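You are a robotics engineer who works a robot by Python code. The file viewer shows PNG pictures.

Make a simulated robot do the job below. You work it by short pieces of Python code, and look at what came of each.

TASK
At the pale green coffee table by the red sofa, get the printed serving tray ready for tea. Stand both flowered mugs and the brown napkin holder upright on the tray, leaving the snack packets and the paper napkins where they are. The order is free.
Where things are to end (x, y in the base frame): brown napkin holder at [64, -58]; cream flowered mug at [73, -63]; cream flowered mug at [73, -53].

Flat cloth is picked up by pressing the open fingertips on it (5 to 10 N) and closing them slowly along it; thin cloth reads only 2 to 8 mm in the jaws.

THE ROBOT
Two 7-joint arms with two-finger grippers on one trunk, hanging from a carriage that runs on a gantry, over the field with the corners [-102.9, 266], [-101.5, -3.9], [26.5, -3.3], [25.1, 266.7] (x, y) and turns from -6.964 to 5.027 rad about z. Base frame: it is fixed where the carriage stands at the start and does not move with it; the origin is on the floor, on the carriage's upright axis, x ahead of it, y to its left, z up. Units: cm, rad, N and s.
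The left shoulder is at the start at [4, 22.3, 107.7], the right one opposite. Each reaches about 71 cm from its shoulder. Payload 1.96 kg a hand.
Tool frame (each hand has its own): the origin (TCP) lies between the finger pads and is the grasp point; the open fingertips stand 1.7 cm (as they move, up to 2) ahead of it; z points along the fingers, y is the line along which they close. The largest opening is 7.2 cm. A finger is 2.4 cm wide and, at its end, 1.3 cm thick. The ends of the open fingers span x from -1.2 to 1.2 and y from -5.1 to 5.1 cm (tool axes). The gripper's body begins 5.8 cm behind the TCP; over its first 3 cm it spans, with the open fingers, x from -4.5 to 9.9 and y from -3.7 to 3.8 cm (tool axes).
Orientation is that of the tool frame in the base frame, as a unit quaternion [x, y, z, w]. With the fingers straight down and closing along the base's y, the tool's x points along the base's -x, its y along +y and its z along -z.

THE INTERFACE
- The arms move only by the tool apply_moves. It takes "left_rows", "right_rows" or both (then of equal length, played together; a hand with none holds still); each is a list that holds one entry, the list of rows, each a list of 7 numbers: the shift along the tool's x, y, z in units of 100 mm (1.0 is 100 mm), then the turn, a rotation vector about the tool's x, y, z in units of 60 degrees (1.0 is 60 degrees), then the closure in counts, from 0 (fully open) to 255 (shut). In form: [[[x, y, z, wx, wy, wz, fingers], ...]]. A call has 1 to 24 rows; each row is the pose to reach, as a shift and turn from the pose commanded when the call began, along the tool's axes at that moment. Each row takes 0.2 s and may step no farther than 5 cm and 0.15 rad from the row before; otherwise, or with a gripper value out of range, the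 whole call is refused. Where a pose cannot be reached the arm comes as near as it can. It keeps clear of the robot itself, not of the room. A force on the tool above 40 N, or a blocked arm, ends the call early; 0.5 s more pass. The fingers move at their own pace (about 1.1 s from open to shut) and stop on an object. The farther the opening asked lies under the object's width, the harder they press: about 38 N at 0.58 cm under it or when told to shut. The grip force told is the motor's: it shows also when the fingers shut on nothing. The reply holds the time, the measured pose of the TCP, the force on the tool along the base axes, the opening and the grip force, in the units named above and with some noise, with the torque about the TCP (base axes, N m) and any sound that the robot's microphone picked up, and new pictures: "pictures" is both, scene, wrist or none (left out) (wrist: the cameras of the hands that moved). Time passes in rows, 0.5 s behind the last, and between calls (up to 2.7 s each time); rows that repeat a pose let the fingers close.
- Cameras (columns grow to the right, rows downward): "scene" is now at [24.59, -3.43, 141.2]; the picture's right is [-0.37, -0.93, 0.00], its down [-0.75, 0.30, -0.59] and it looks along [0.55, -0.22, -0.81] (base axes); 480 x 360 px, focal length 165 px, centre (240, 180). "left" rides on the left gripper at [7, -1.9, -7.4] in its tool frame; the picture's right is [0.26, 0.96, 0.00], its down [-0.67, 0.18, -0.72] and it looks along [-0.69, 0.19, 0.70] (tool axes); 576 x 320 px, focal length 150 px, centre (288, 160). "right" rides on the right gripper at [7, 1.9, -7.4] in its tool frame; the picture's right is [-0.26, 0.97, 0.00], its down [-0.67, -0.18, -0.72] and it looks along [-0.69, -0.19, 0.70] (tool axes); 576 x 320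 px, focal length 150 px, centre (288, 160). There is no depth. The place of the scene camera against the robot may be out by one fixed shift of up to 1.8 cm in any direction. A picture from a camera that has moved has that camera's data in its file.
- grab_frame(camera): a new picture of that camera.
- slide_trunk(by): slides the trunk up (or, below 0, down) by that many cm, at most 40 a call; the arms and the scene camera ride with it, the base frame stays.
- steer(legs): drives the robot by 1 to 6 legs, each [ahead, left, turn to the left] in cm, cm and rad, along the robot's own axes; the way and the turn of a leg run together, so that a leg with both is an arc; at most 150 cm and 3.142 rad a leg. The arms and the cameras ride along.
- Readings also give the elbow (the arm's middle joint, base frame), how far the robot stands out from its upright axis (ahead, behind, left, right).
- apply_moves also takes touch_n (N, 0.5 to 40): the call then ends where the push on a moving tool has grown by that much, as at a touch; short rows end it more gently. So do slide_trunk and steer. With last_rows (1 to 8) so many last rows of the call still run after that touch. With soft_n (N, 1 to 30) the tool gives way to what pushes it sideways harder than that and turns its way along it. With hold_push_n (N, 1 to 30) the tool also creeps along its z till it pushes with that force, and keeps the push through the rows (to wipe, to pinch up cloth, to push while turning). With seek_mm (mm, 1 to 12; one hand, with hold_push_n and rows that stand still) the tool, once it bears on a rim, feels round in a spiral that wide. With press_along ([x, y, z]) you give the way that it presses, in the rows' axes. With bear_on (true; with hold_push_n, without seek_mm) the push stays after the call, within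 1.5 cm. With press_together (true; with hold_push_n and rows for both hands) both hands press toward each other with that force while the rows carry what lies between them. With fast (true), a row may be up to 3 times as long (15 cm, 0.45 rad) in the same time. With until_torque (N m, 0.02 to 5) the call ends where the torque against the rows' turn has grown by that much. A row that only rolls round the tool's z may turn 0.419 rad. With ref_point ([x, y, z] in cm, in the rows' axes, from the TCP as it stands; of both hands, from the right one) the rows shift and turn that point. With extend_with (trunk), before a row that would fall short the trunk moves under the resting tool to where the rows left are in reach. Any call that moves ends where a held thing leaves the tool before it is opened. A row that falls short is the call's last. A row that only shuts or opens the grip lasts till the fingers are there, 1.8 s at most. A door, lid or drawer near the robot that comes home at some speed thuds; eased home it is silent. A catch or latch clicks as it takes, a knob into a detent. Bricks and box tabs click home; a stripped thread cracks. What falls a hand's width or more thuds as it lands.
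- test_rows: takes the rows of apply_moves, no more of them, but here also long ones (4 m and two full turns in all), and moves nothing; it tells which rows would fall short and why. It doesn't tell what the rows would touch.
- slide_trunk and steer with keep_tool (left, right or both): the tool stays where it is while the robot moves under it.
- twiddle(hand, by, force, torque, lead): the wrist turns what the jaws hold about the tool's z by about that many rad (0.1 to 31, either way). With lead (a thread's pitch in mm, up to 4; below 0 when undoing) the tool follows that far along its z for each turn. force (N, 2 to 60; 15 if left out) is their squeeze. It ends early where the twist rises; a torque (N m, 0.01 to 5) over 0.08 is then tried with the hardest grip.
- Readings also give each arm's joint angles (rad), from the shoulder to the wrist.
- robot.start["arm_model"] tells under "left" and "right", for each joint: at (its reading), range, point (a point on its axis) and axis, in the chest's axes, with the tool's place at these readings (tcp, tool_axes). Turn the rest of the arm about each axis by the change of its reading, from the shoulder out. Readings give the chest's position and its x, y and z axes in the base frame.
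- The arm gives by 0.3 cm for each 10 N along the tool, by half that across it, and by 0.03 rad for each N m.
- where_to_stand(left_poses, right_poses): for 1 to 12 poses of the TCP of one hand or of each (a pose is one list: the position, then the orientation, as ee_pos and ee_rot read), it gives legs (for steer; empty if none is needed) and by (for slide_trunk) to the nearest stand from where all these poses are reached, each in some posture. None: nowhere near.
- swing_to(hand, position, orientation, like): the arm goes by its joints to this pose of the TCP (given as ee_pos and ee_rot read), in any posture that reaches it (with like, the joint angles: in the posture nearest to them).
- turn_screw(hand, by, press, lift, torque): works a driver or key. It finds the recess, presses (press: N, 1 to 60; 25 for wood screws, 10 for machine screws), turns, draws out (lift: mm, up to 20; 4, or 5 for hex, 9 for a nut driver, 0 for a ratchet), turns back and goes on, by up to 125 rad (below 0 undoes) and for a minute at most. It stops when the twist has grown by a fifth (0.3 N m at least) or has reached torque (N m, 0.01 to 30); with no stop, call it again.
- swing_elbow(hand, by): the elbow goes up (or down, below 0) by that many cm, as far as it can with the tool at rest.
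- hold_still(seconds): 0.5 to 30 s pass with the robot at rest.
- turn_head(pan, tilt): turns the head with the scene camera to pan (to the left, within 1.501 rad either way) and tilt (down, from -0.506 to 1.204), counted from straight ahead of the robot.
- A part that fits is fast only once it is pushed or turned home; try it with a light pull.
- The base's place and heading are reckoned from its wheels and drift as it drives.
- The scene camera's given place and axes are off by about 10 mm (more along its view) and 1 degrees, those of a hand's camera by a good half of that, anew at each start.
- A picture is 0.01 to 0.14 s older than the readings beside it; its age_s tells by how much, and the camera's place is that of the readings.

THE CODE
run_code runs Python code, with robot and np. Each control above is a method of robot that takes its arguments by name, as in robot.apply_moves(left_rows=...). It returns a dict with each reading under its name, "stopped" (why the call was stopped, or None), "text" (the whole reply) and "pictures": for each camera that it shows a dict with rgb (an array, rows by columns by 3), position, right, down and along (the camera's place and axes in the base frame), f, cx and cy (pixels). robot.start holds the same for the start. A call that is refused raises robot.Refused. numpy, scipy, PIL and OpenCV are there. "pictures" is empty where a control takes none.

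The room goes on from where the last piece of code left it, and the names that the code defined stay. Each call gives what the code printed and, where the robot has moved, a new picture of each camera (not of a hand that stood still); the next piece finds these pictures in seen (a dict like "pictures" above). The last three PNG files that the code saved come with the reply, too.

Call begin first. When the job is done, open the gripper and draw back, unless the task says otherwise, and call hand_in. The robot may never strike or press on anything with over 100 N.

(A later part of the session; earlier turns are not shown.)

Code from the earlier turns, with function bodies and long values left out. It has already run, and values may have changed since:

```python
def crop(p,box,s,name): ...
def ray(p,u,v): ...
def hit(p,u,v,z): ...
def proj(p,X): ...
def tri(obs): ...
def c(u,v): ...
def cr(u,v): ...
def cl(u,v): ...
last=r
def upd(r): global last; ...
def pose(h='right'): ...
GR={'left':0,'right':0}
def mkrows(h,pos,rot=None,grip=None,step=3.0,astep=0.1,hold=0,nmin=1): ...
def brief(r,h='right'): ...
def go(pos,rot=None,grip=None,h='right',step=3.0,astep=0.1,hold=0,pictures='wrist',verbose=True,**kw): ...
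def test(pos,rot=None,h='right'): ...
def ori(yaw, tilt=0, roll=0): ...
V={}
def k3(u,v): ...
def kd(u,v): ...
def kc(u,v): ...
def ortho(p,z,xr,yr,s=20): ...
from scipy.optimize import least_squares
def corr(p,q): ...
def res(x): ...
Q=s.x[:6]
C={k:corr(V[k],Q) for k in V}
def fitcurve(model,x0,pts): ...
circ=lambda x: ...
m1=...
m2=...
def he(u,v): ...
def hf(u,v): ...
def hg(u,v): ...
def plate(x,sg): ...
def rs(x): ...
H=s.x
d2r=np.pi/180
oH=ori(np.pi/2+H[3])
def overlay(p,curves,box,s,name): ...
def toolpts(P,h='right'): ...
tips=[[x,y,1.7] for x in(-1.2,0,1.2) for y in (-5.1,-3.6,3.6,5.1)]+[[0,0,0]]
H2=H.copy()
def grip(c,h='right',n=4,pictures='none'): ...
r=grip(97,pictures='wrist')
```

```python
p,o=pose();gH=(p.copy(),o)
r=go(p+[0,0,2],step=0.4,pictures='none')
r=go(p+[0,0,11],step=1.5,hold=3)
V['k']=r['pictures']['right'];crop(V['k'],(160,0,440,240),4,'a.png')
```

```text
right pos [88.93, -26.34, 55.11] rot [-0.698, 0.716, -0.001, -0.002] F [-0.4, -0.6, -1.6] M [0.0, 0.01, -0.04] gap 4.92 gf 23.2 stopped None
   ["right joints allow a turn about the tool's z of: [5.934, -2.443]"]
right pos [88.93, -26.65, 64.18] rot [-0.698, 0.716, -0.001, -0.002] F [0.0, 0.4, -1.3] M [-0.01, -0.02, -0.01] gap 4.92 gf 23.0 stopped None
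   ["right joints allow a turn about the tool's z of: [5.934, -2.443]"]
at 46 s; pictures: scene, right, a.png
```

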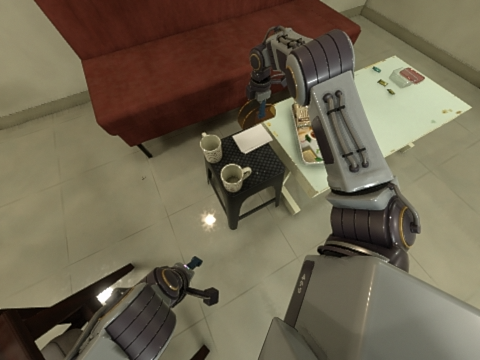

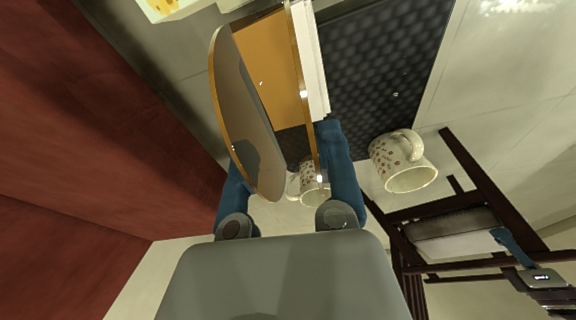

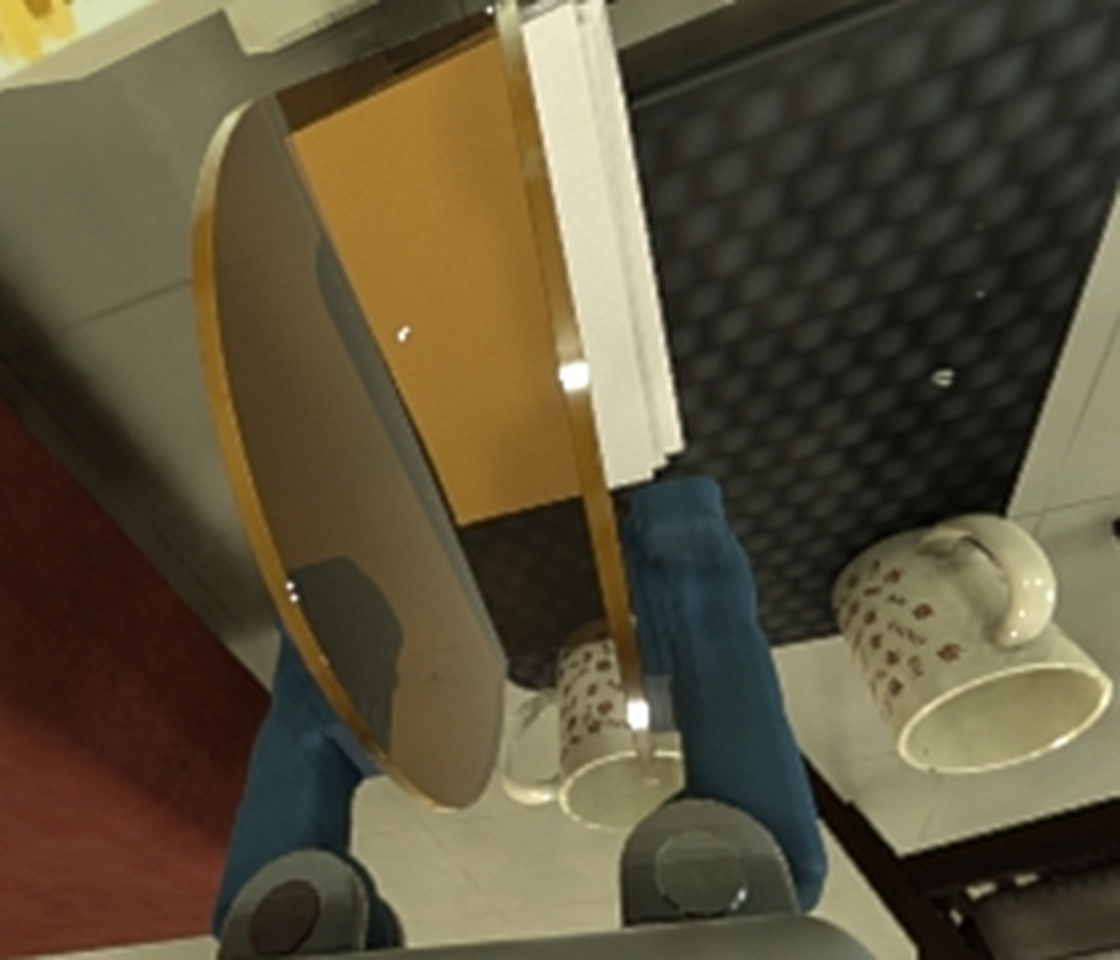

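```python
ty=-25.3*d2r;U=np.array([np.cos(ty),np.sin(ty),0]);W=np.array([-np.sin(ty),np.cos(ty),0]);O=np.array([58.55,-60.45,0])
def T(a,l,z): return O+a*U+l*W+[0,0,z]
def Ti(X): X=np.array(X)-O;return np.array([X@U,X@W,X[2]])
def edge(obs,ax):
    A=[];b=[]
    for p,u,v in obs:
        o,d=ray(p,u,v);o=Ti(o);d=np.array([d@U,d@W,d[2]]);n=np.array([-d[2],d[ax]]);n/=np.linalg.norm(n)
        A.append(n);b.append(n@o[[ax,2]])
    x=np.linalg.lstsq(np.array(A),np.array(b),rcond=None)[0];return x,np.array(A)@x-b
print('near wall top',edge([(C['g'],*k3(470,37)),(C['g'],*k3(550,8)),(C['a'],200+350/6,40+142/6),(C['a'],200+500/6,40+157/6),(C['b'],170+220/6,70+172/6),(C['b'],170+350/6,70+148/6)],0))
print('right wall top',edge([(C['g'],*k3(400,205)),(C['g'],*k3(480,345)),(C['a'],200+100/6,40+280/6),(C['b'],170+200/6,70+322/6),(C['d'],30,75)],1))
print('left wall top',edge([(C['g'],*k3(877,100)),(C['g'],*k3(866,300)),(C['a'],200+620/6,40+335/6),(C['b'],170+590/6,70+240/6),(C['e'],*k3(310,190)),(C['d'],*kd(230,335))],1))
oP=ori(np.pi/2+ty)
r=go([76,-42,64],ori(1.3),step=2.5,pictures='none')
r=go(T(3.3,8.1,57),oP,step=2.0,hold=1)
V['l']=r['pictures']['right'];C['l']=corr(V['l'],Q)
def rect(a0,a1,l0,l1,z,n=15):
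    cs=[(a0,l0),(a1,l0),(a1,l1),(a0,l1),(a0,l0)]
    return np.array([T(*(np.array(cs[i])+(np.array(cs[i+1])-cs[i])*t),z) for i in range(4) for t in np.arange(n)/n])
overlay(C['l'],[rect(0,19,0,20.7,42.3),rect(0.8,5.8,0.4,15.4,42.3)],(130,0,450,220),4,'a.png')
```

```text
near wall top (array([-1.91, 46.88]), array([-0.01,  0.02,  0.01, -0.04, -0.01,  0.04]))
right wall top (array([-1.78, 44.83]), array([ 0.06,  0.3 , -0.24,  0.07, -0.22]))
left wall top (array([22.02, 44.93]), array([-0.09, -0.19,  0.09,  0.35,  0.31, -0.5 ]))
right pos [76.12, -41.77, 63.97] rot [-0.606, 0.795, -0.003, 0.001] F [0.1, -1.1, -1.1] M [-0.01, 0.05, -0.06] gap 4.92 gf 22.2 stopped None
   ["right joints allow a turn about the tool's z of: [5.061, -1.92]"]
right pos [65.0, -54.59, 56.92] rot [-0.533, 0.846, 0.004, -0.002] F [0.5, 0.1, 0.1] M [0.0, -0.01, 0.02] gap 4.92 gf 22.6 stopped None
   ["right joints allow a turn about the tool's z of: [4.887, -1.745]"]
at 51 s; pictures: scene, right, a.png
```

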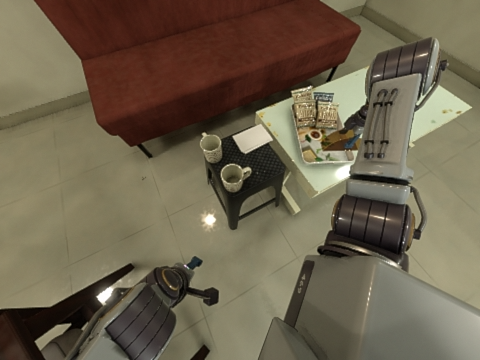

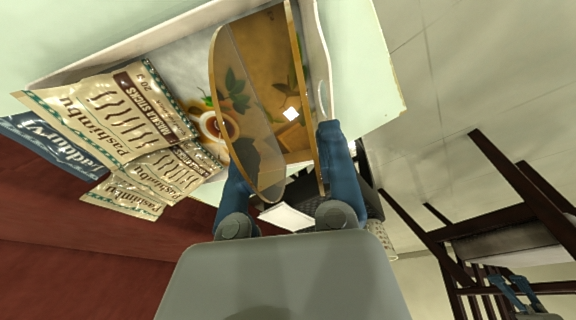

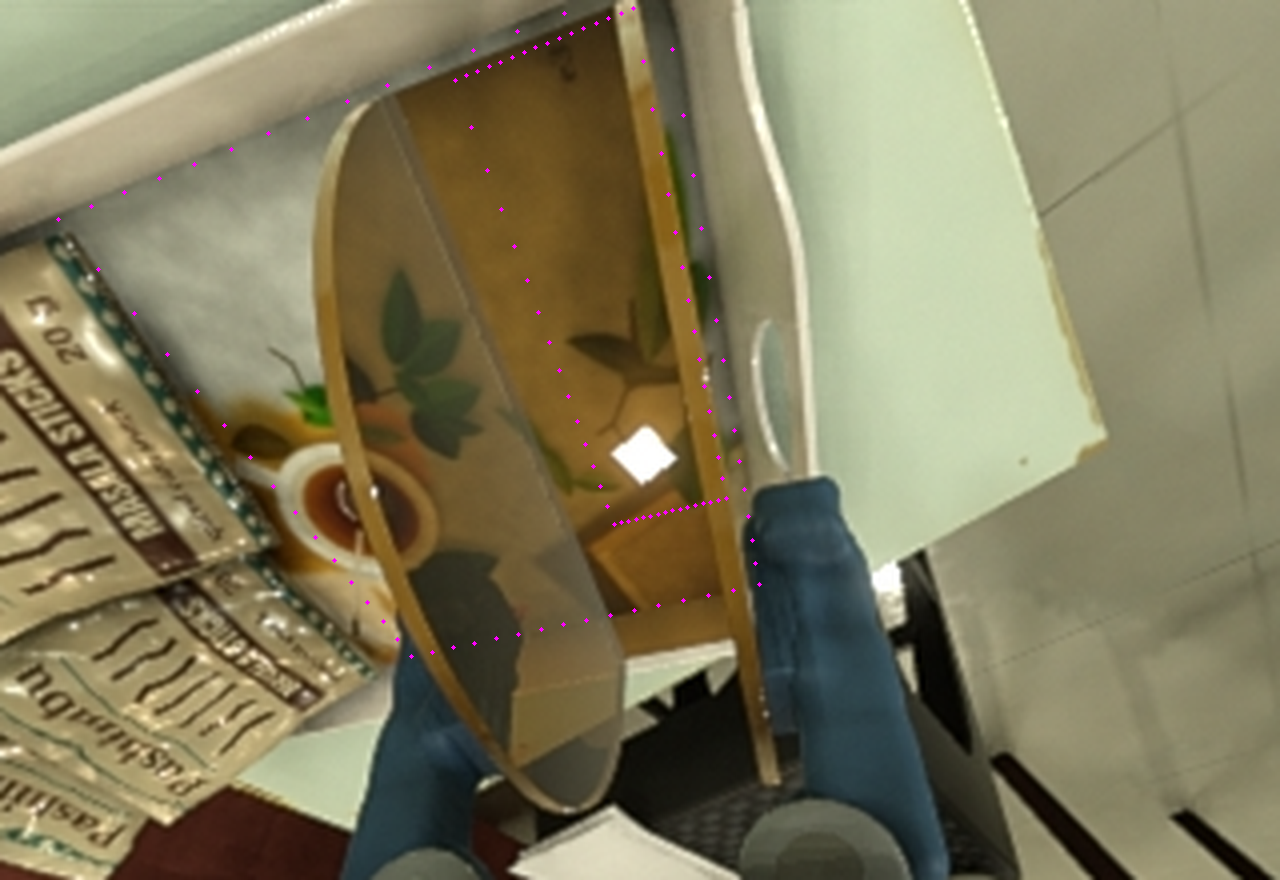

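```python
r=go(T(3.3,8.0,50.2),oP,step=1.0,hold=2,touch_n=3)
print(Ti(r['right_ee_pos']))
V['m']=r['pictures']['right'];C['m']=corr(V['m'],Q)
overlay(C['m'],[rect(0,19,0,20.7,42.3)],(150,0,370,130),6,'a.png')
```

```text
right pos [64.95, -54.7, 50.2] rot [-0.536, 0.844, -0.004, 0.001] F [0.4, 0.2, -0.3] M [0.01, -0.02, 0.0] gap 4.92 gf 22.7 stopped None
   ["right joints allow a turn about the tool's z of: [4.887, -1.92]"]
[ 3.33  7.93 50.2 ]
at 54 s; pictures: scene, right, a.png
```

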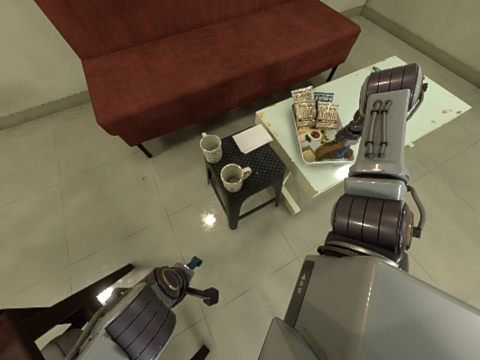

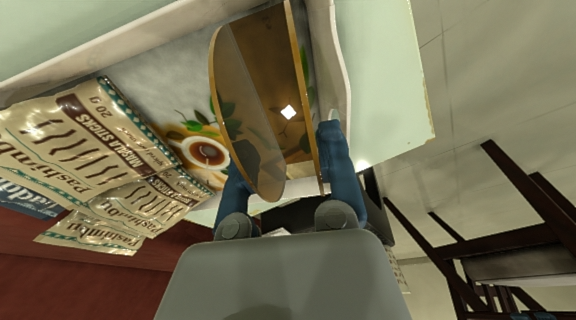

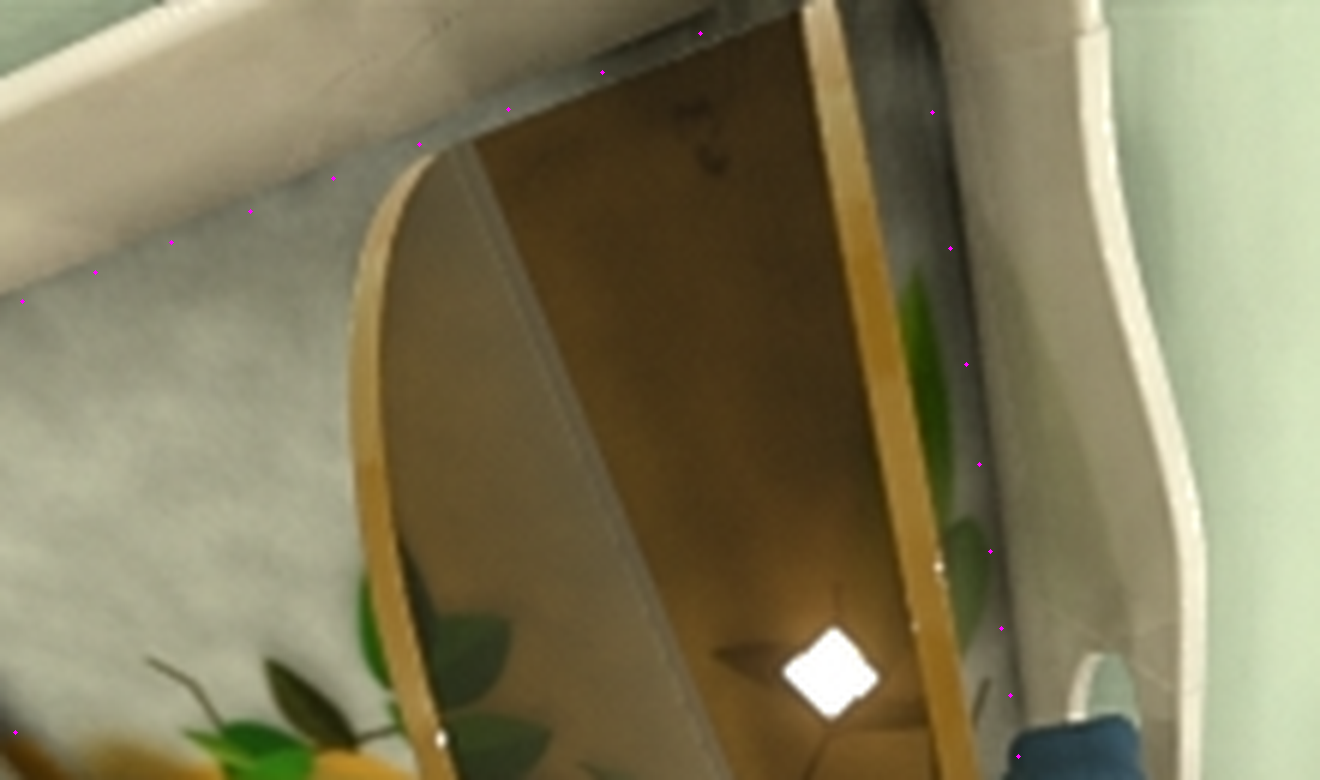

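```python
r=go(T(3.35,7.72,50.0),oP,step=0.3,hold=2,pictures='none');print(Ti(r['right_ee_pos']))
p,o=pose()
r=go(p+[0,0,-1.8],step=0.1,touch_n=2.5);print(Ti(r['right_ee_pos']))
r=upd(robot.hold_still(seconds=1));brief(r)
V['n']=robot.grab_frame(camera='right')['pictures']['right'];C['n']=corr(V['n'],Q)
overlay(C['n'],[rect(0,19,0,20.7,42.3)],(150,0,370,130),6,'a.png')
```

```text
right pos [64.7, -54.76, 49.92] rot [-0.536, 0.845, 0.002, -0.001] F [0.8, 0.5, -0.3] M [-0.02, 0.03, -0.04] gap 4.92 gf 22.5 stopped None
   ["right joints allow a turn about the tool's z of: [4.887, -1.92]"]
[ 3.13  7.77 49.92]
right pos [64.79, -54.92, 49.04] rot [-0.537, 0.843, -0.001, -0.001] F [0.3, 0.2, -0.5] M [-0.07, 0.0, -0.01] gap 4.92 gf 22.6 stopped stopped in row 12 (right hand): the force on the tool changed by as much as was asked; the commanded pose now lies on the row's line, as far along as the tool got
   ["right joints allow a turn about the tool's z of: [4.887, -1.92]", "stopped in row 12 (right hand): the force on the tool changed by as much as was asked; the commanded pose now lies on the row's line, as far along as the tool got"]
[ 3.28  7.67 49.04]
right pos [64.79, -54.93, 49.04] rot [-0.537, 0.843, -0.001, -0.001] F [0.1, -0.2, -0.6] M [-0.02, -0.03, 0.02] gap 4.92 gf 22.6 stopped None
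at 59 s; pictures: scene, right, a.png
```

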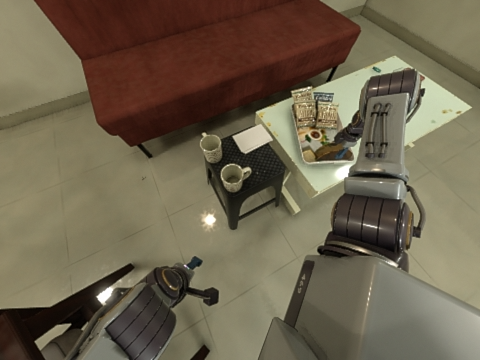

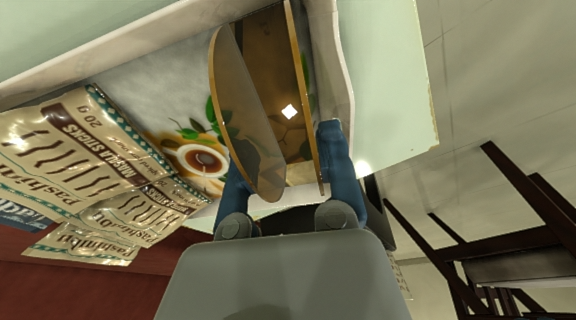

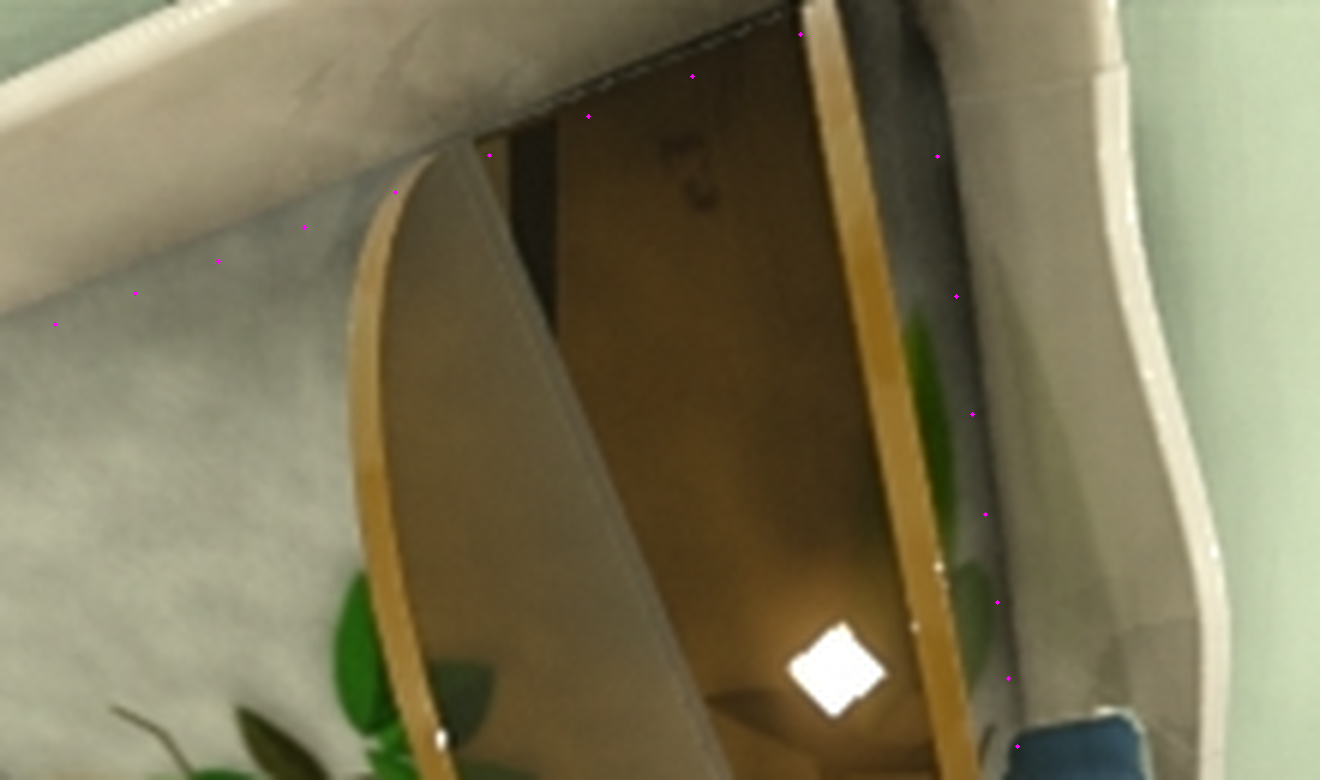

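```python
r=upd(robot.apply_moves(right_rows=[[[0,0,0.005,0,0,0,97],[0,0,0.01,0,0,0,97]]+[[0,0,0.01,0,0,0,97]]*4],pictures='wrist'));brief(r)
r=upd(robot.hold_still(seconds=1));brief(r)
```

```text
right pos [64.78, -54.93, 49.04] rot [-0.535, 0.845, 0.0, -0.001] F [0.4, 0.6, 0.7] M [-0.06, -0.03, -0.01] gap 4.92 gf 22.6 stopped None
   ["right joints allow a turn about the tool's z of: [4.887, -1.92]"]
right pos [64.78, -54.93, 49.04] rot [-0.535, 0.845, 0.0, -0.001] F [-1.0, -0.4, -0.6] M [-0.07, 0.01, 0.01] gap 4.92 gf 22.7 stopped None
at 61 s; pictures: scene
```

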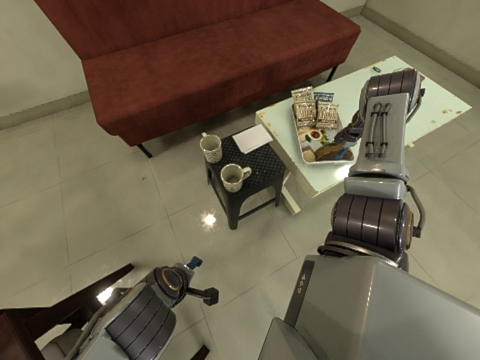

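```python
r=upd(robot.apply_moves(right_rows=[[[-0.008,0,0.0,0,0,0,97],[-0.015,0,0.0,0,0,0,97]]+[[-0.015,0,0.005*k,0,0,0,97] for k in range(1,9)]],touch_n=3,pictures='wrist'));brief(r);print(Ti(r['right_ee_pos']))
r=upd(robot.hold_still(seconds=1.5));brief(r)
```

```text
right pos [64.8, -54.77, 49.06] rot [-0.535, 0.845, 0.0, -0.001] F [-0.1, -0.5, 0.0] M [-0.06, 0.0, -0.01] gap 4.92 gf 23.2 stopped stopped in row 3 (right hand): the force on the tool changed by as much as was asked; the commanded pose now lies on the row's line, as far along as the tool got
   ["right joints allow a turn about the tool's z of: [4.887, -1.92]", "stopped in row 3 (right hand): the force on the tool changed by as much as was asked; the commanded pose now lies on the row's line, as far along as the tool got"]
[ 3.22  7.81 49.06]
right pos [64.84, -54.72, 49.09] rot [-0.536, 0.844, 0.0, 0.001] F [-0.5, 0.5, 0.8] M [-0.12, 0.06, -0.01] gap 4.92 gf 22.6 stopped None
at 63 s; pictures: scene
```

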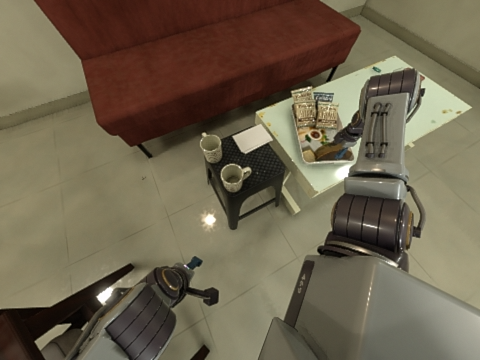

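```python
r=upd(robot.apply_moves(right_rows=[[[0,0,0,0,0,0,c] for c in (85,75,65,55,45,45,45)]],pictures='wrist'));GR['right']=45;brief(r)
crop(r['pictures']['right'],(150,0,420,240),4,'a.png')
p,o=pose()
r=go(p+[0,0,5],step=0.7,touch_n=4,pictures='none')
r=go(p+[0,0,14],step=2.5)
V['o']=r['pictures']['right'];C['o']=corr(V['o'],Q)
overlay(C['o'],[rect(0,19,0,20.7,42.2)],(130,0,450,220),4,'b.png')
```

```text
right pos [64.85, -54.72, 49.07] rot [-0.536, 0.844, 0.004, -0.001] F [0.7, -0.3, 0.1] M [0.0, -0.02, -0.03] gap 5.98 gf 0.3 stopped None
   ["right joints allow a turn about the tool's z of: [4.887, -1.92]"]
right pos [64.95, -54.75, 53.95] rot [-0.536, 0.844, 0.004, -0.001] F [0.1, 0.3, 1.4] M [0.01, -0.02, -0.01] gap 5.98 gf 0.1 stopped None
   ["right joints allow a turn about the tool's z of: [4.887, -1.745]"]
right pos [64.74, -54.74, 63.33] rot [-0.536, 0.844, 0.004, -0.001] F [0.0, -0.1, 1.0] M [0.0, 0.0, 0.0] gap 5.98 gf 0.0 stopped None
   ["right joints allow a turn about the tool's z of: [4.887, -1.745]"]
at 69 s; pictures: scene, right, a.png, b.png
```

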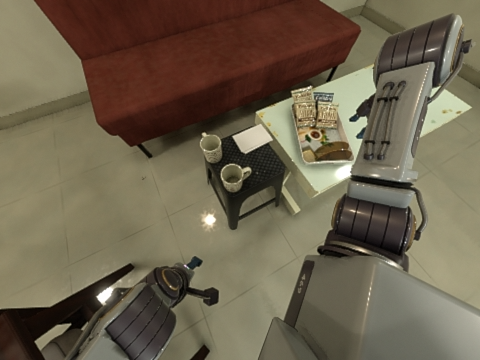

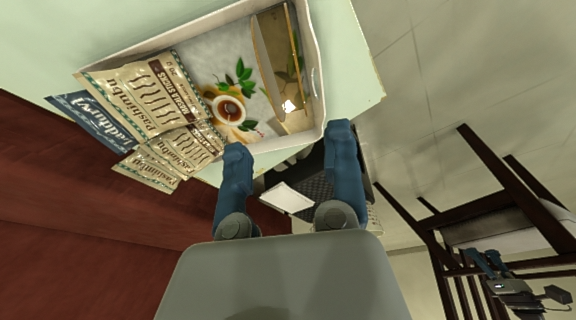

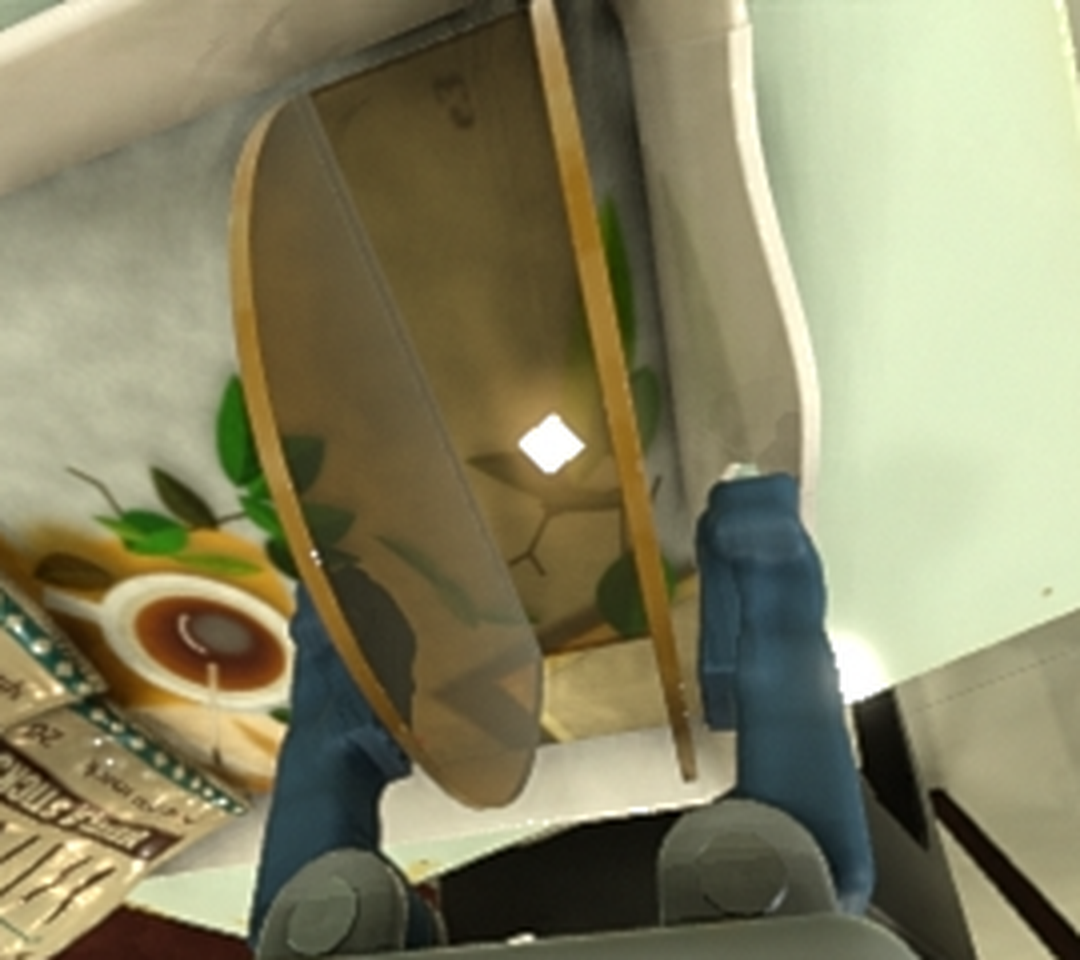

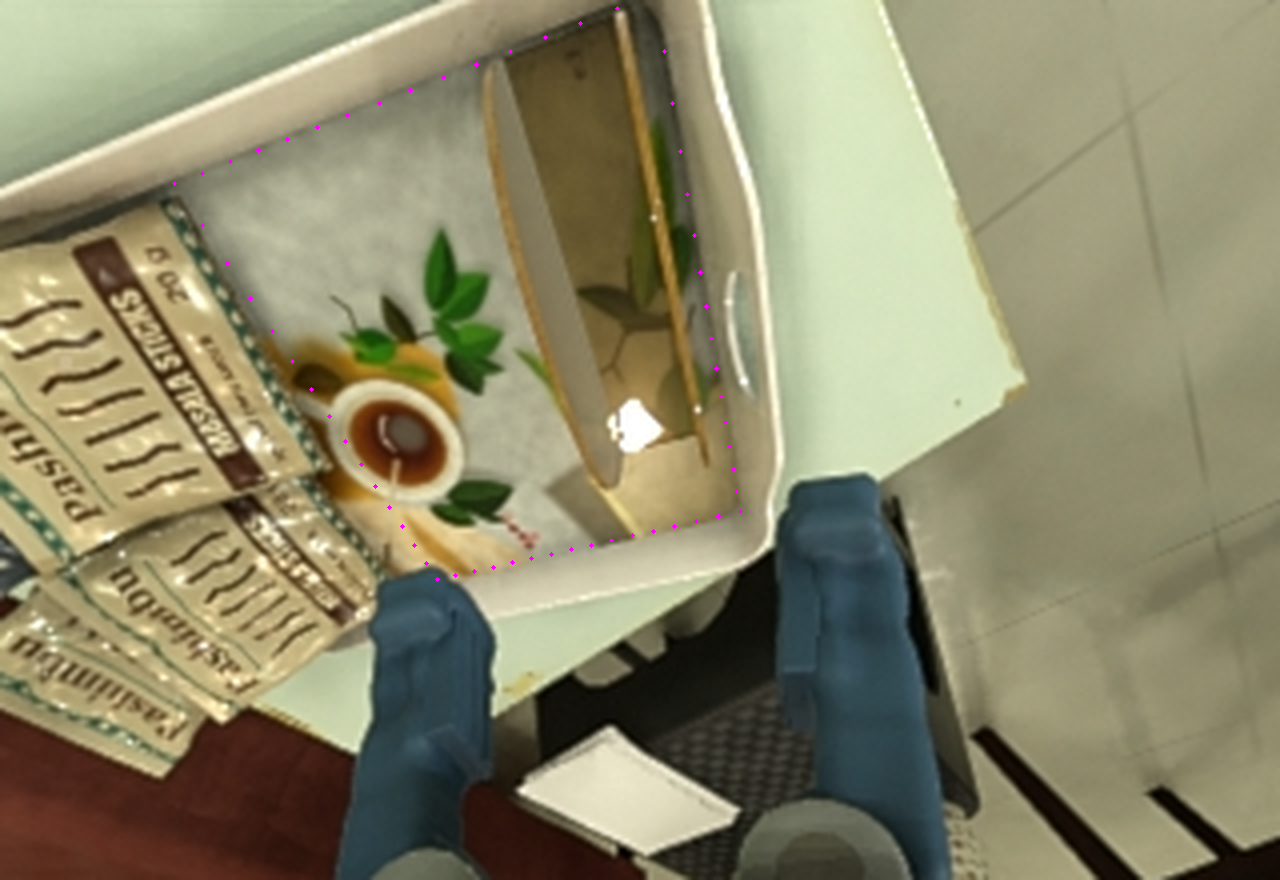

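```python
def hk(u,v): return 160+u/4,v/4
print('h1 top root',tri([(C['c'],*kc(728,272)),(C['d'],*kd(712,168)),(C['f'],*k3(1100,470)),(C['k'],*hk(1010,638))]))
for z in(52,53,54): print('h1 tip',z,hit(C['c'],*kc(652,233),z),hit(C['d'],*kd(616,178),z))
for z in(52,53,54): print('h2 tip',z,hit(C['c'],*kc(690,724),z),hit(C['e'],*k3(1135,372),z))
print('h2 top',tri([(C['c'],*kc(692,712)),(C['e'],*k3(1165,355)),(C['k'],*hk(535,797)),(C['d'],*kd(810,507))]))
def cyl(c,z0,z1,r0,r1):
    t=np.linspace(0,2*np.pi,50)
    return [np.stack([c[0]+rr*np.cos(t),c[1]+rr*np.sin(t),np.full_like(t,z)],1) for z,rr in((z0,r0),(z1,r1))]
overlay(C['k'],cyl(m1[0],45.7,55.65,3.9,4.05)+cyl(m2[0],45.7,55.7,3.9,4.05),(270,110,450,220),7,'a.png')
overlay(C['e'],cyl(m2[0],45.7,55.7,3.9,4.05),(380,0,576,140),6,'b.png')
```

```text
Traceback (most recent call last):
  File "code27", line 3, in <module>
    print('h1 top root',tri([(C['c'],*kc(728,272)),(C['d'],*kd(712,168)),(C['f'],*k3(1100,470)),(C['k'],*hk(1010,638))]))
                                                                                                 ~^^^^^
KeyError: 'k'
at 69 s; pictures: none, as the robot has not moved
```

```python
C={k:corr(V[k],Q) for k in V}
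print('h1 top root',tri([(C['c'],*kc(728,272)),(C['d'],*kd(712,168)),(C['f'],*k3(1100,470)),(C['k'],*hk(1010,638))]))
for z in(52,53,54): print('h1 tip',z,hit(C['c'],*kc(652,233),z),hit(C['d'],*kd(616,178),z))
for z in(52,53,54): print('h2 tip',z,hit(C['c'],*kc(690,724),z),hit(C['e'],*k3(1135,372),z))
print('h2 top',tri([(C['c'],*kc(692,712)),(C['e'],*k3(1165,355)),(C['k'],*hk(535,797)),(C['d'],*kd(810,507))]))
def cyl(c,z0,z1,r0,r1):
    t=np.linspace(0,2*np.pi,50)
    return [np.stack([c[0]+rr*np.cos(t),c[1]+rr*np.sin(t),np.full_like(t,z)],1) for z,rr in((z0,r0),(z1,r1))]
overlay(C['k'],cyl(m1[0],45.7,55.65,3.9,4.05)+cyl(m2[0],45.7,55.7,3.9,4.05),(270,110,450,220),7,'a.png')
overlay(C['e'],cyl(m2[0],45.7,55.7,3.9,4.05),(380,0,576,140),6,'b.png')
```

```text
h1 top root (array([ 71.86, -11.32,  54.45]), [array([-0.3 ,  1.89]), array([-0.  , -1.23]), array([ 1.21, -0.47]), array([ 0.21, -0.46])])
h1 tip 52 [ 71.71 -14.7   52.  ] [ 71.91 -14.9   52.  ]
h1 tip 53 [ 71.55 -14.71  53.  ] [ 71.67 -14.94  53.  ]
h1 tip 54 [ 71.38 -14.73  54.  ] [ 71.44 -14.98  54.  ]
h2 tip 52 [97.15 -4.22 52.  ] [97.44 -3.66 52.  ]
h2 tip 53 [96.35 -4.5  53.  ] [96.43 -4.65 53.  ]
h2 tip 54 [95.54 -4.78 54.  ] [95.42 -5.64 54.  ]
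h2 top (array([93.75, -5.46, 55.08]), [array([-0.59, -0.03]), array([2.25, 0.27]), array([-0.33, -0.28]), array([ 0.17, -0.7 ])])
at 69 s; pictures: a.png, b.png
```

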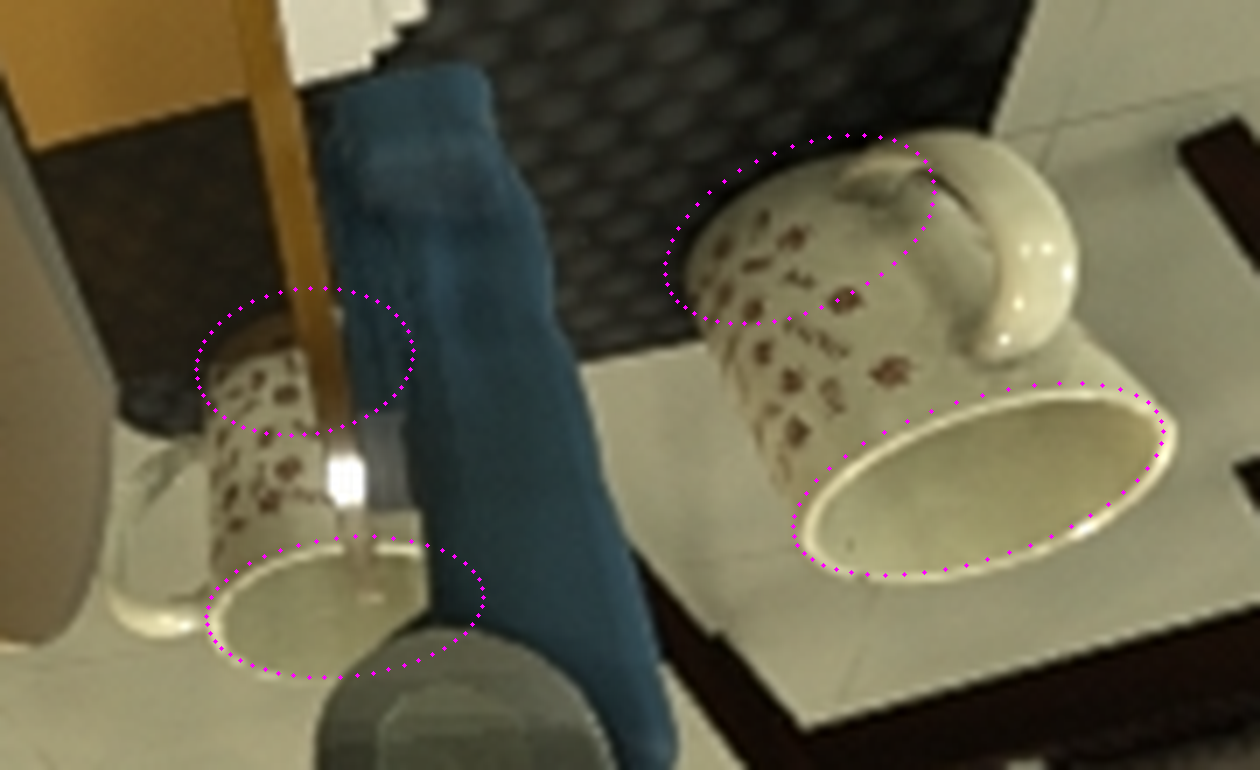

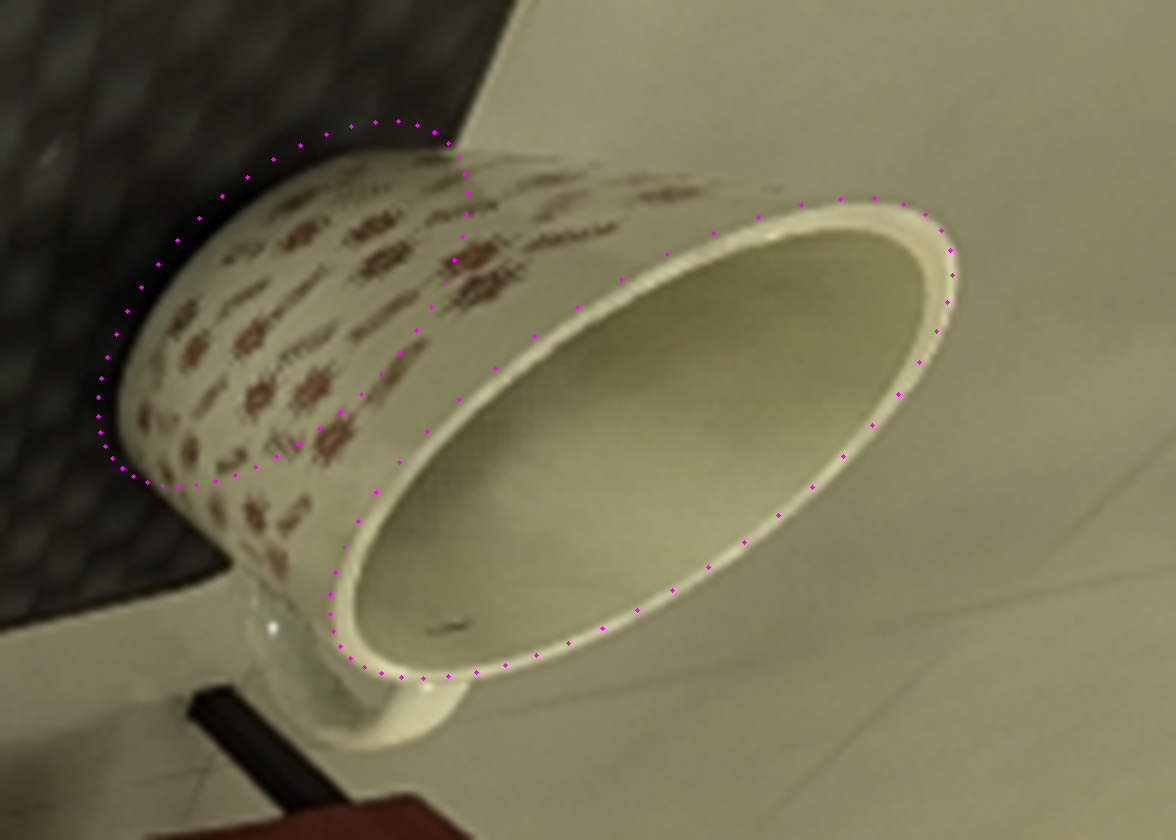

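```python
def az(a): return np.array([np.cos(a*d2r),np.sin(a*d2r),0])
r=go([68,-40,66],ori(80*d2r),grip=148,pictures='none')
r=upd(robot.slide_trunk(by=-3,keep_tool='right'));print(r['chest position'],r['left_ee_pos'],r['stopped'])
M1=np.array([m1[0][0],m1[0][1],0]);A=np.array([72.8,-62.7,0])
g1=M1+3.8*az(199);o1=ori(109*d2r);pA=A+3.8*az(120);oA=ori(30*d2r)
print(test(g1+[0,0,62],o1),test(g1+[0,0,53.7],o1),test(pA+[0,0,62],oA),test(pA+[0,0,50],oA),sep='\n')
r=go(g1+[0,0,62],o1,hold=2);print(r['right_elbow'])
V['p']=r['pictures']['right'];C['p']=corr(V['p'],Q)
overlay(C['p'],cyl(M1,45.7,55.65,3.5,4.05)+[g1+[0,0,55.65]],(150,0,430,220),4,'a.png')
```

```text
right pos [67.89, -40.08, 65.8] rot [-0.64, 0.768, -0.003, 0.0] F [0.8, -0.7, 0.3] M [-0.01, 0.01, 0.01] gap 3.1 gf 0.0 stopped None
   ["right joints allow a turn about the tool's z of: [5.061, -1.396]"]
[25.79, -2.61, 78.92] [48.41, 17.83, 58.04] None
every row is in reach
every row is in reach
right hand would fall short: row 6 (row 6: joint 1 at its end (1 is at the shoulder); short by 0.3 cm and 0.017 rad; another posture of the arm reaches the last pose; with extend_with the robot looks for a place from which the rows are in reach)
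every row is in reach
right pos [68.24, -8.21, 61.95] rot [0.816, -0.579, -0.001, -0.001] F [-0.1, -0.3, 0.5] M [-0.01, 0.01, 0.02] gap 3.1 gf 0.1 stopped None
   ["right joints allow a turn about the tool's z of: [4.538, -1.571]"]
[51.23, -6.27, 100.2]
at 76 s; pictures: scene, right, left, a.png
```

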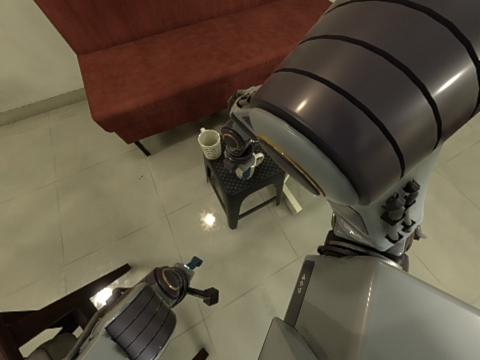

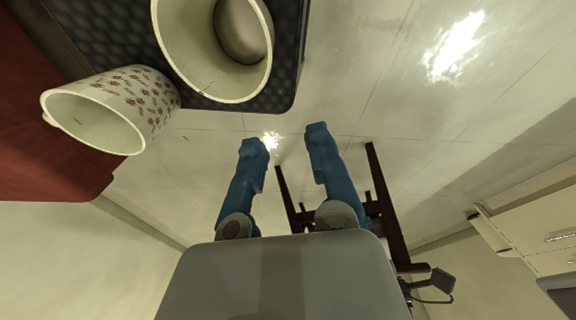

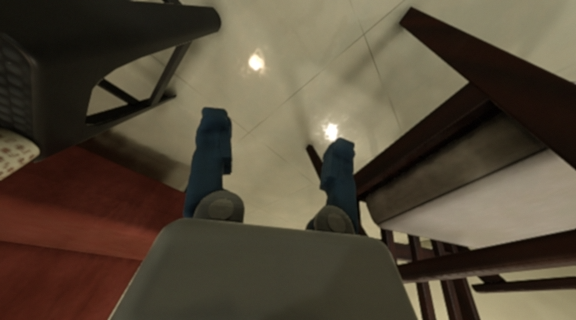

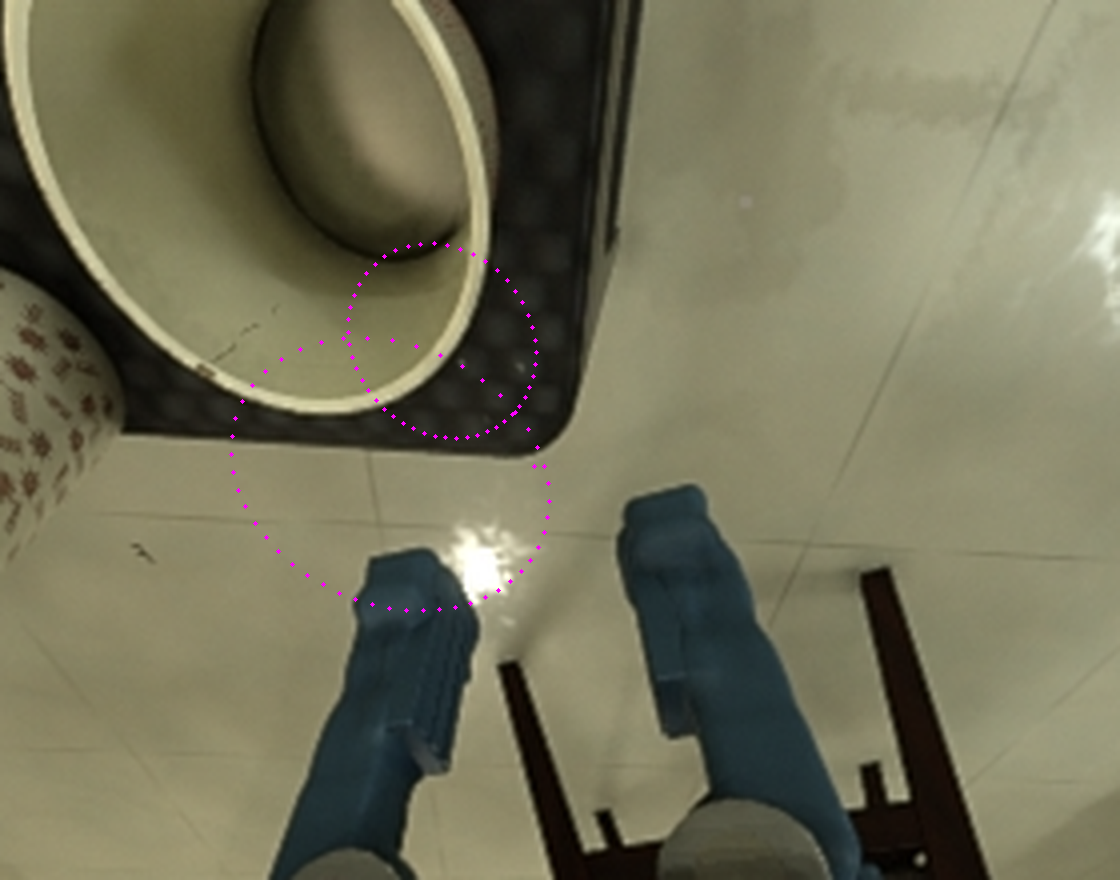

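```python
print(last['text'])
r=upd(robot.hold_still(seconds=1))
g=robot.grab_frame(camera='right')['pictures']['right'];V['q']=g;C['q']=corr(g,Q)
sc=robot.grab_frame(camera='scene')['pictures']['scene']
crop(sc,(180,100,320,220),8,'a.png');crop(g,(20,0,340,180),4,'b.png')
def hp(u,v): return 150+u/4,v/4
P=np.array([hit(C['p'],*hp(*a),55.65) for a in [(18,60),(60,220),(205,372),(330,406),(440,352),(480,230),(450,95),(403,3)]])
def fc(P):
    s=least_squares(lambda x:np.hypot(P[:,0]-x[0],P[:,1]-x[1])-x[2],[*P[:,:2].mean(0),4]);return s.x,s.fun
print(fc(P))
```

```text
clock: 75.5
left_ee_pos: [48.41, 17.78, 58.0]
left_ee_rot: [-0.294, 0.956, 0.001, 0.0]
left_force: [-0.3, 1.3, -0.4]
left_mean force: [0.09, 0.0, -0.11]
left_moment: [-0.01, 0.02, 0.02]
left_finger_gap: 7.18
left_grasp_force: 0.0
left_joint angles: [2.196, 0.082, 1.026, 2.033, 0.874, -0.36, 0.335]
left_elbow: [35.24, 30.33, 92.89]
right_ee_pos: [68.24, -8.21, 61.95]
right_ee_rot: [0.816, -0.579, -0.001, -0.001]
right_force: [-0.1, -0.3, 0.5]
right_mean force: [0.18, 0.84, -0.33]
right_moment: [-0.01, 0.01, 0.02]
right_finger_gap: 3.1
right_grasp_force: 0.1
right_joint angles: [2.613, -0.244, -0.515, 2.217, -0.511, -0.485, -1.417]
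right_elbow: [51.23, -6.27, 100.2]
right joints allow a turn about the tool's z of: [4.538, -1.571]
trunk travel left (down, up): [-11.2, 72.8]
robot x, y, heading: [26.14, -2.56, 0.594]
stands out: [36.1, 9.4, 29.1, 37.9]
chest position: [25.87, -2.48, 78.92]
chest axes: [[0.8273, 0.5618, -0.0001], [-0.5618, 0.8273, -0.0002], [0.0, 0.0002, 1.0]]
head pan, tilt: [-1.1, 1.148]
(array([ 73.76, -13.41,   3.94]), array([-0.06,  0.06,  0.01, -0.04, -0.  ,  0.04, -0.03,  0.01]))
at 76 s; pictures: scene, a.png, b.png
```

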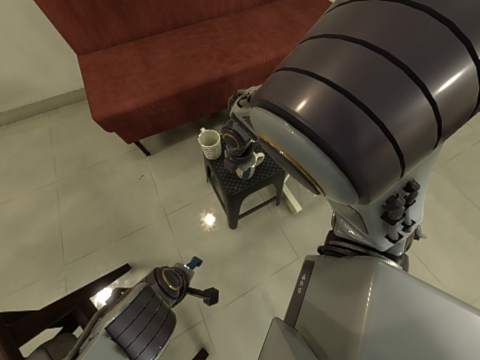

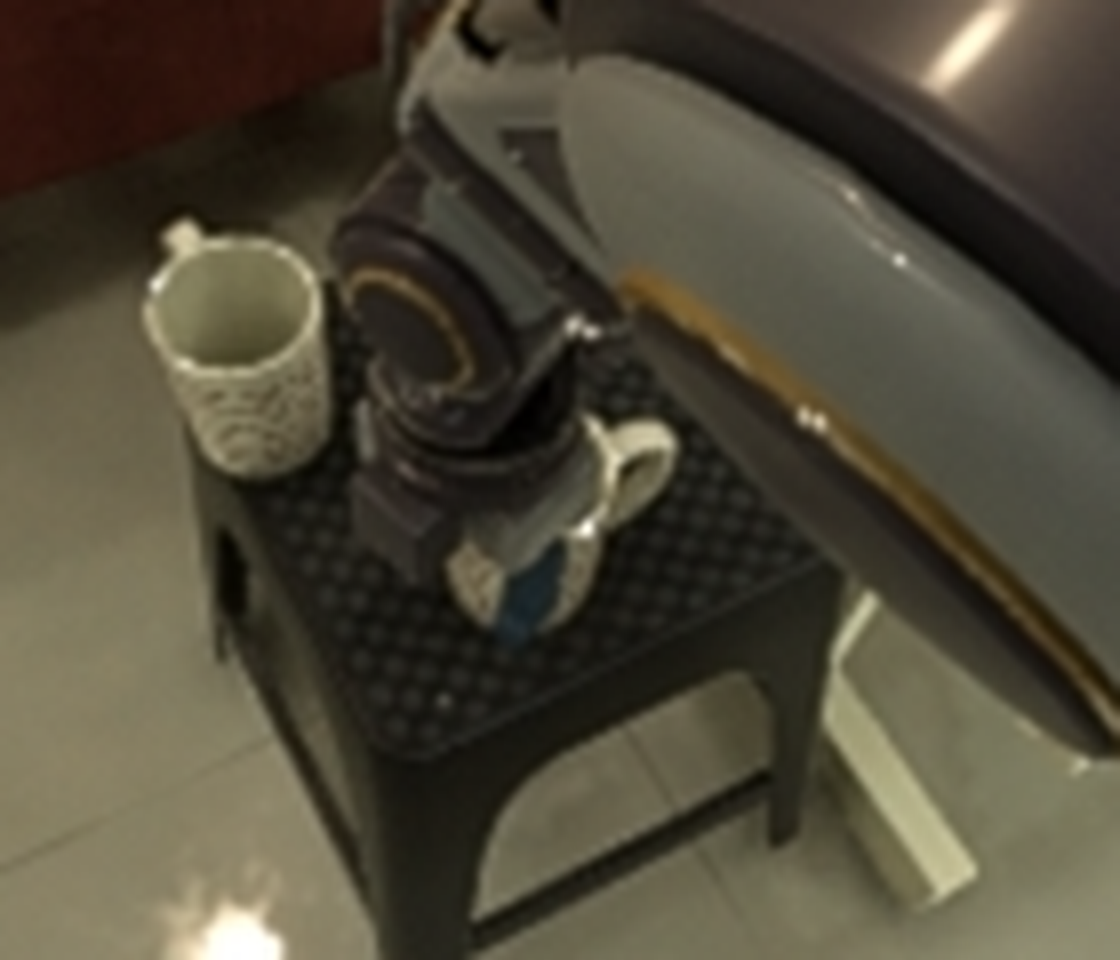

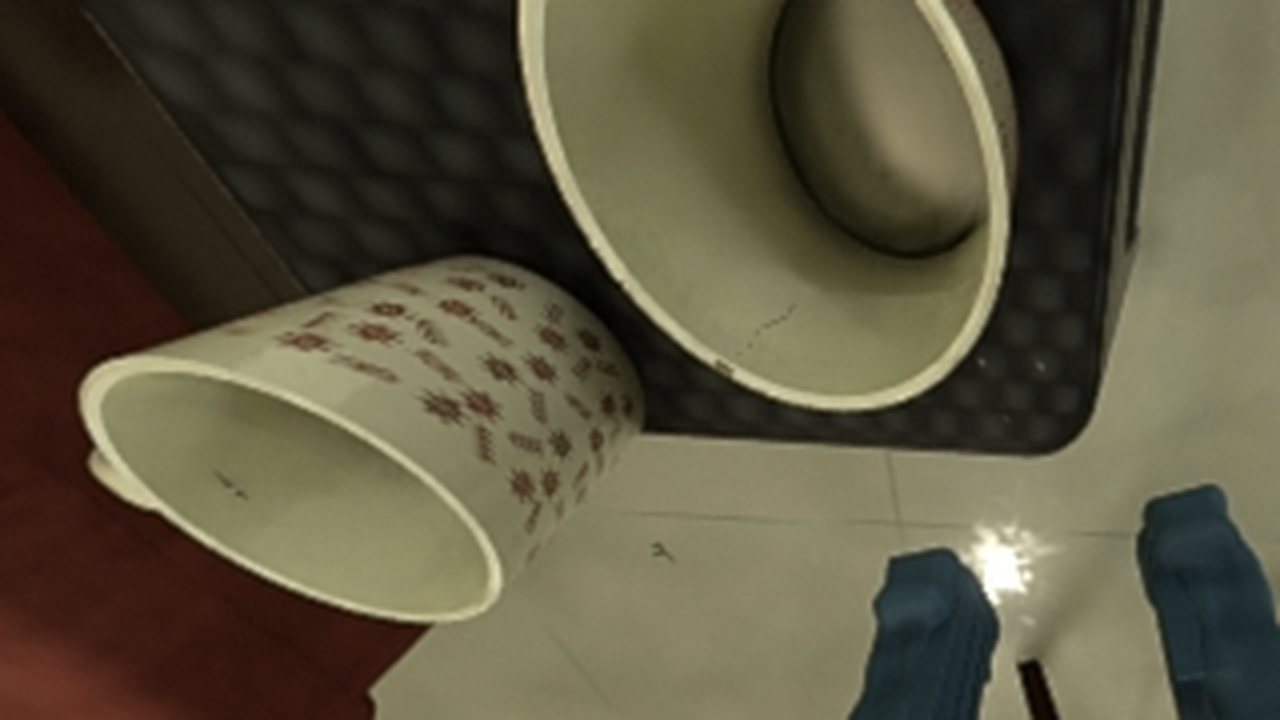

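```python
r=go([69,-12,66],o1,pictures='none')
r=go([72,-22,67],ori(100*d2r),hold=1)
V['r']=r['pictures']['right'];C['r']=corr(V['r'],Q)
M1=np.array([73.76,-13.41,0]);M2=np.array([m2[0][0],m2[0][1],0])
overlay(C['r'],cyl(M1,45.7,55.65,3.5,4.05)+cyl(M2,45.7,55.65,3.5,4.05)+[[83.95,-34.29,45.07],[82.87,-18.67,46.],[94.05,-17.72,46.57]],(60,0,400,200),4,'a.png')
```

```text
right pos [68.96, -11.9, 66.2] rot [0.813, -0.583, 0.0, 0.0] F [-0.3, -0.1, -1.0] M [0.0, 0.0, 0.01] gap 3.1 gf 0.0 stopped None
   ["right joints allow a turn about the tool's z of: [4.712, -1.396]"]
right pos [72.22, -22.37, 66.89] rot [0.767, -0.641, -0.002, 0.001] F [0.2, -0.2, 0.0] M [-0.01, -0.01, 0.02] gap 3.1 gf 0.0 stopped None
   ["right joints allow a turn about the tool's z of: [4.887, -1.396]"]
at 79 s; pictures: scene, right, a.png
```

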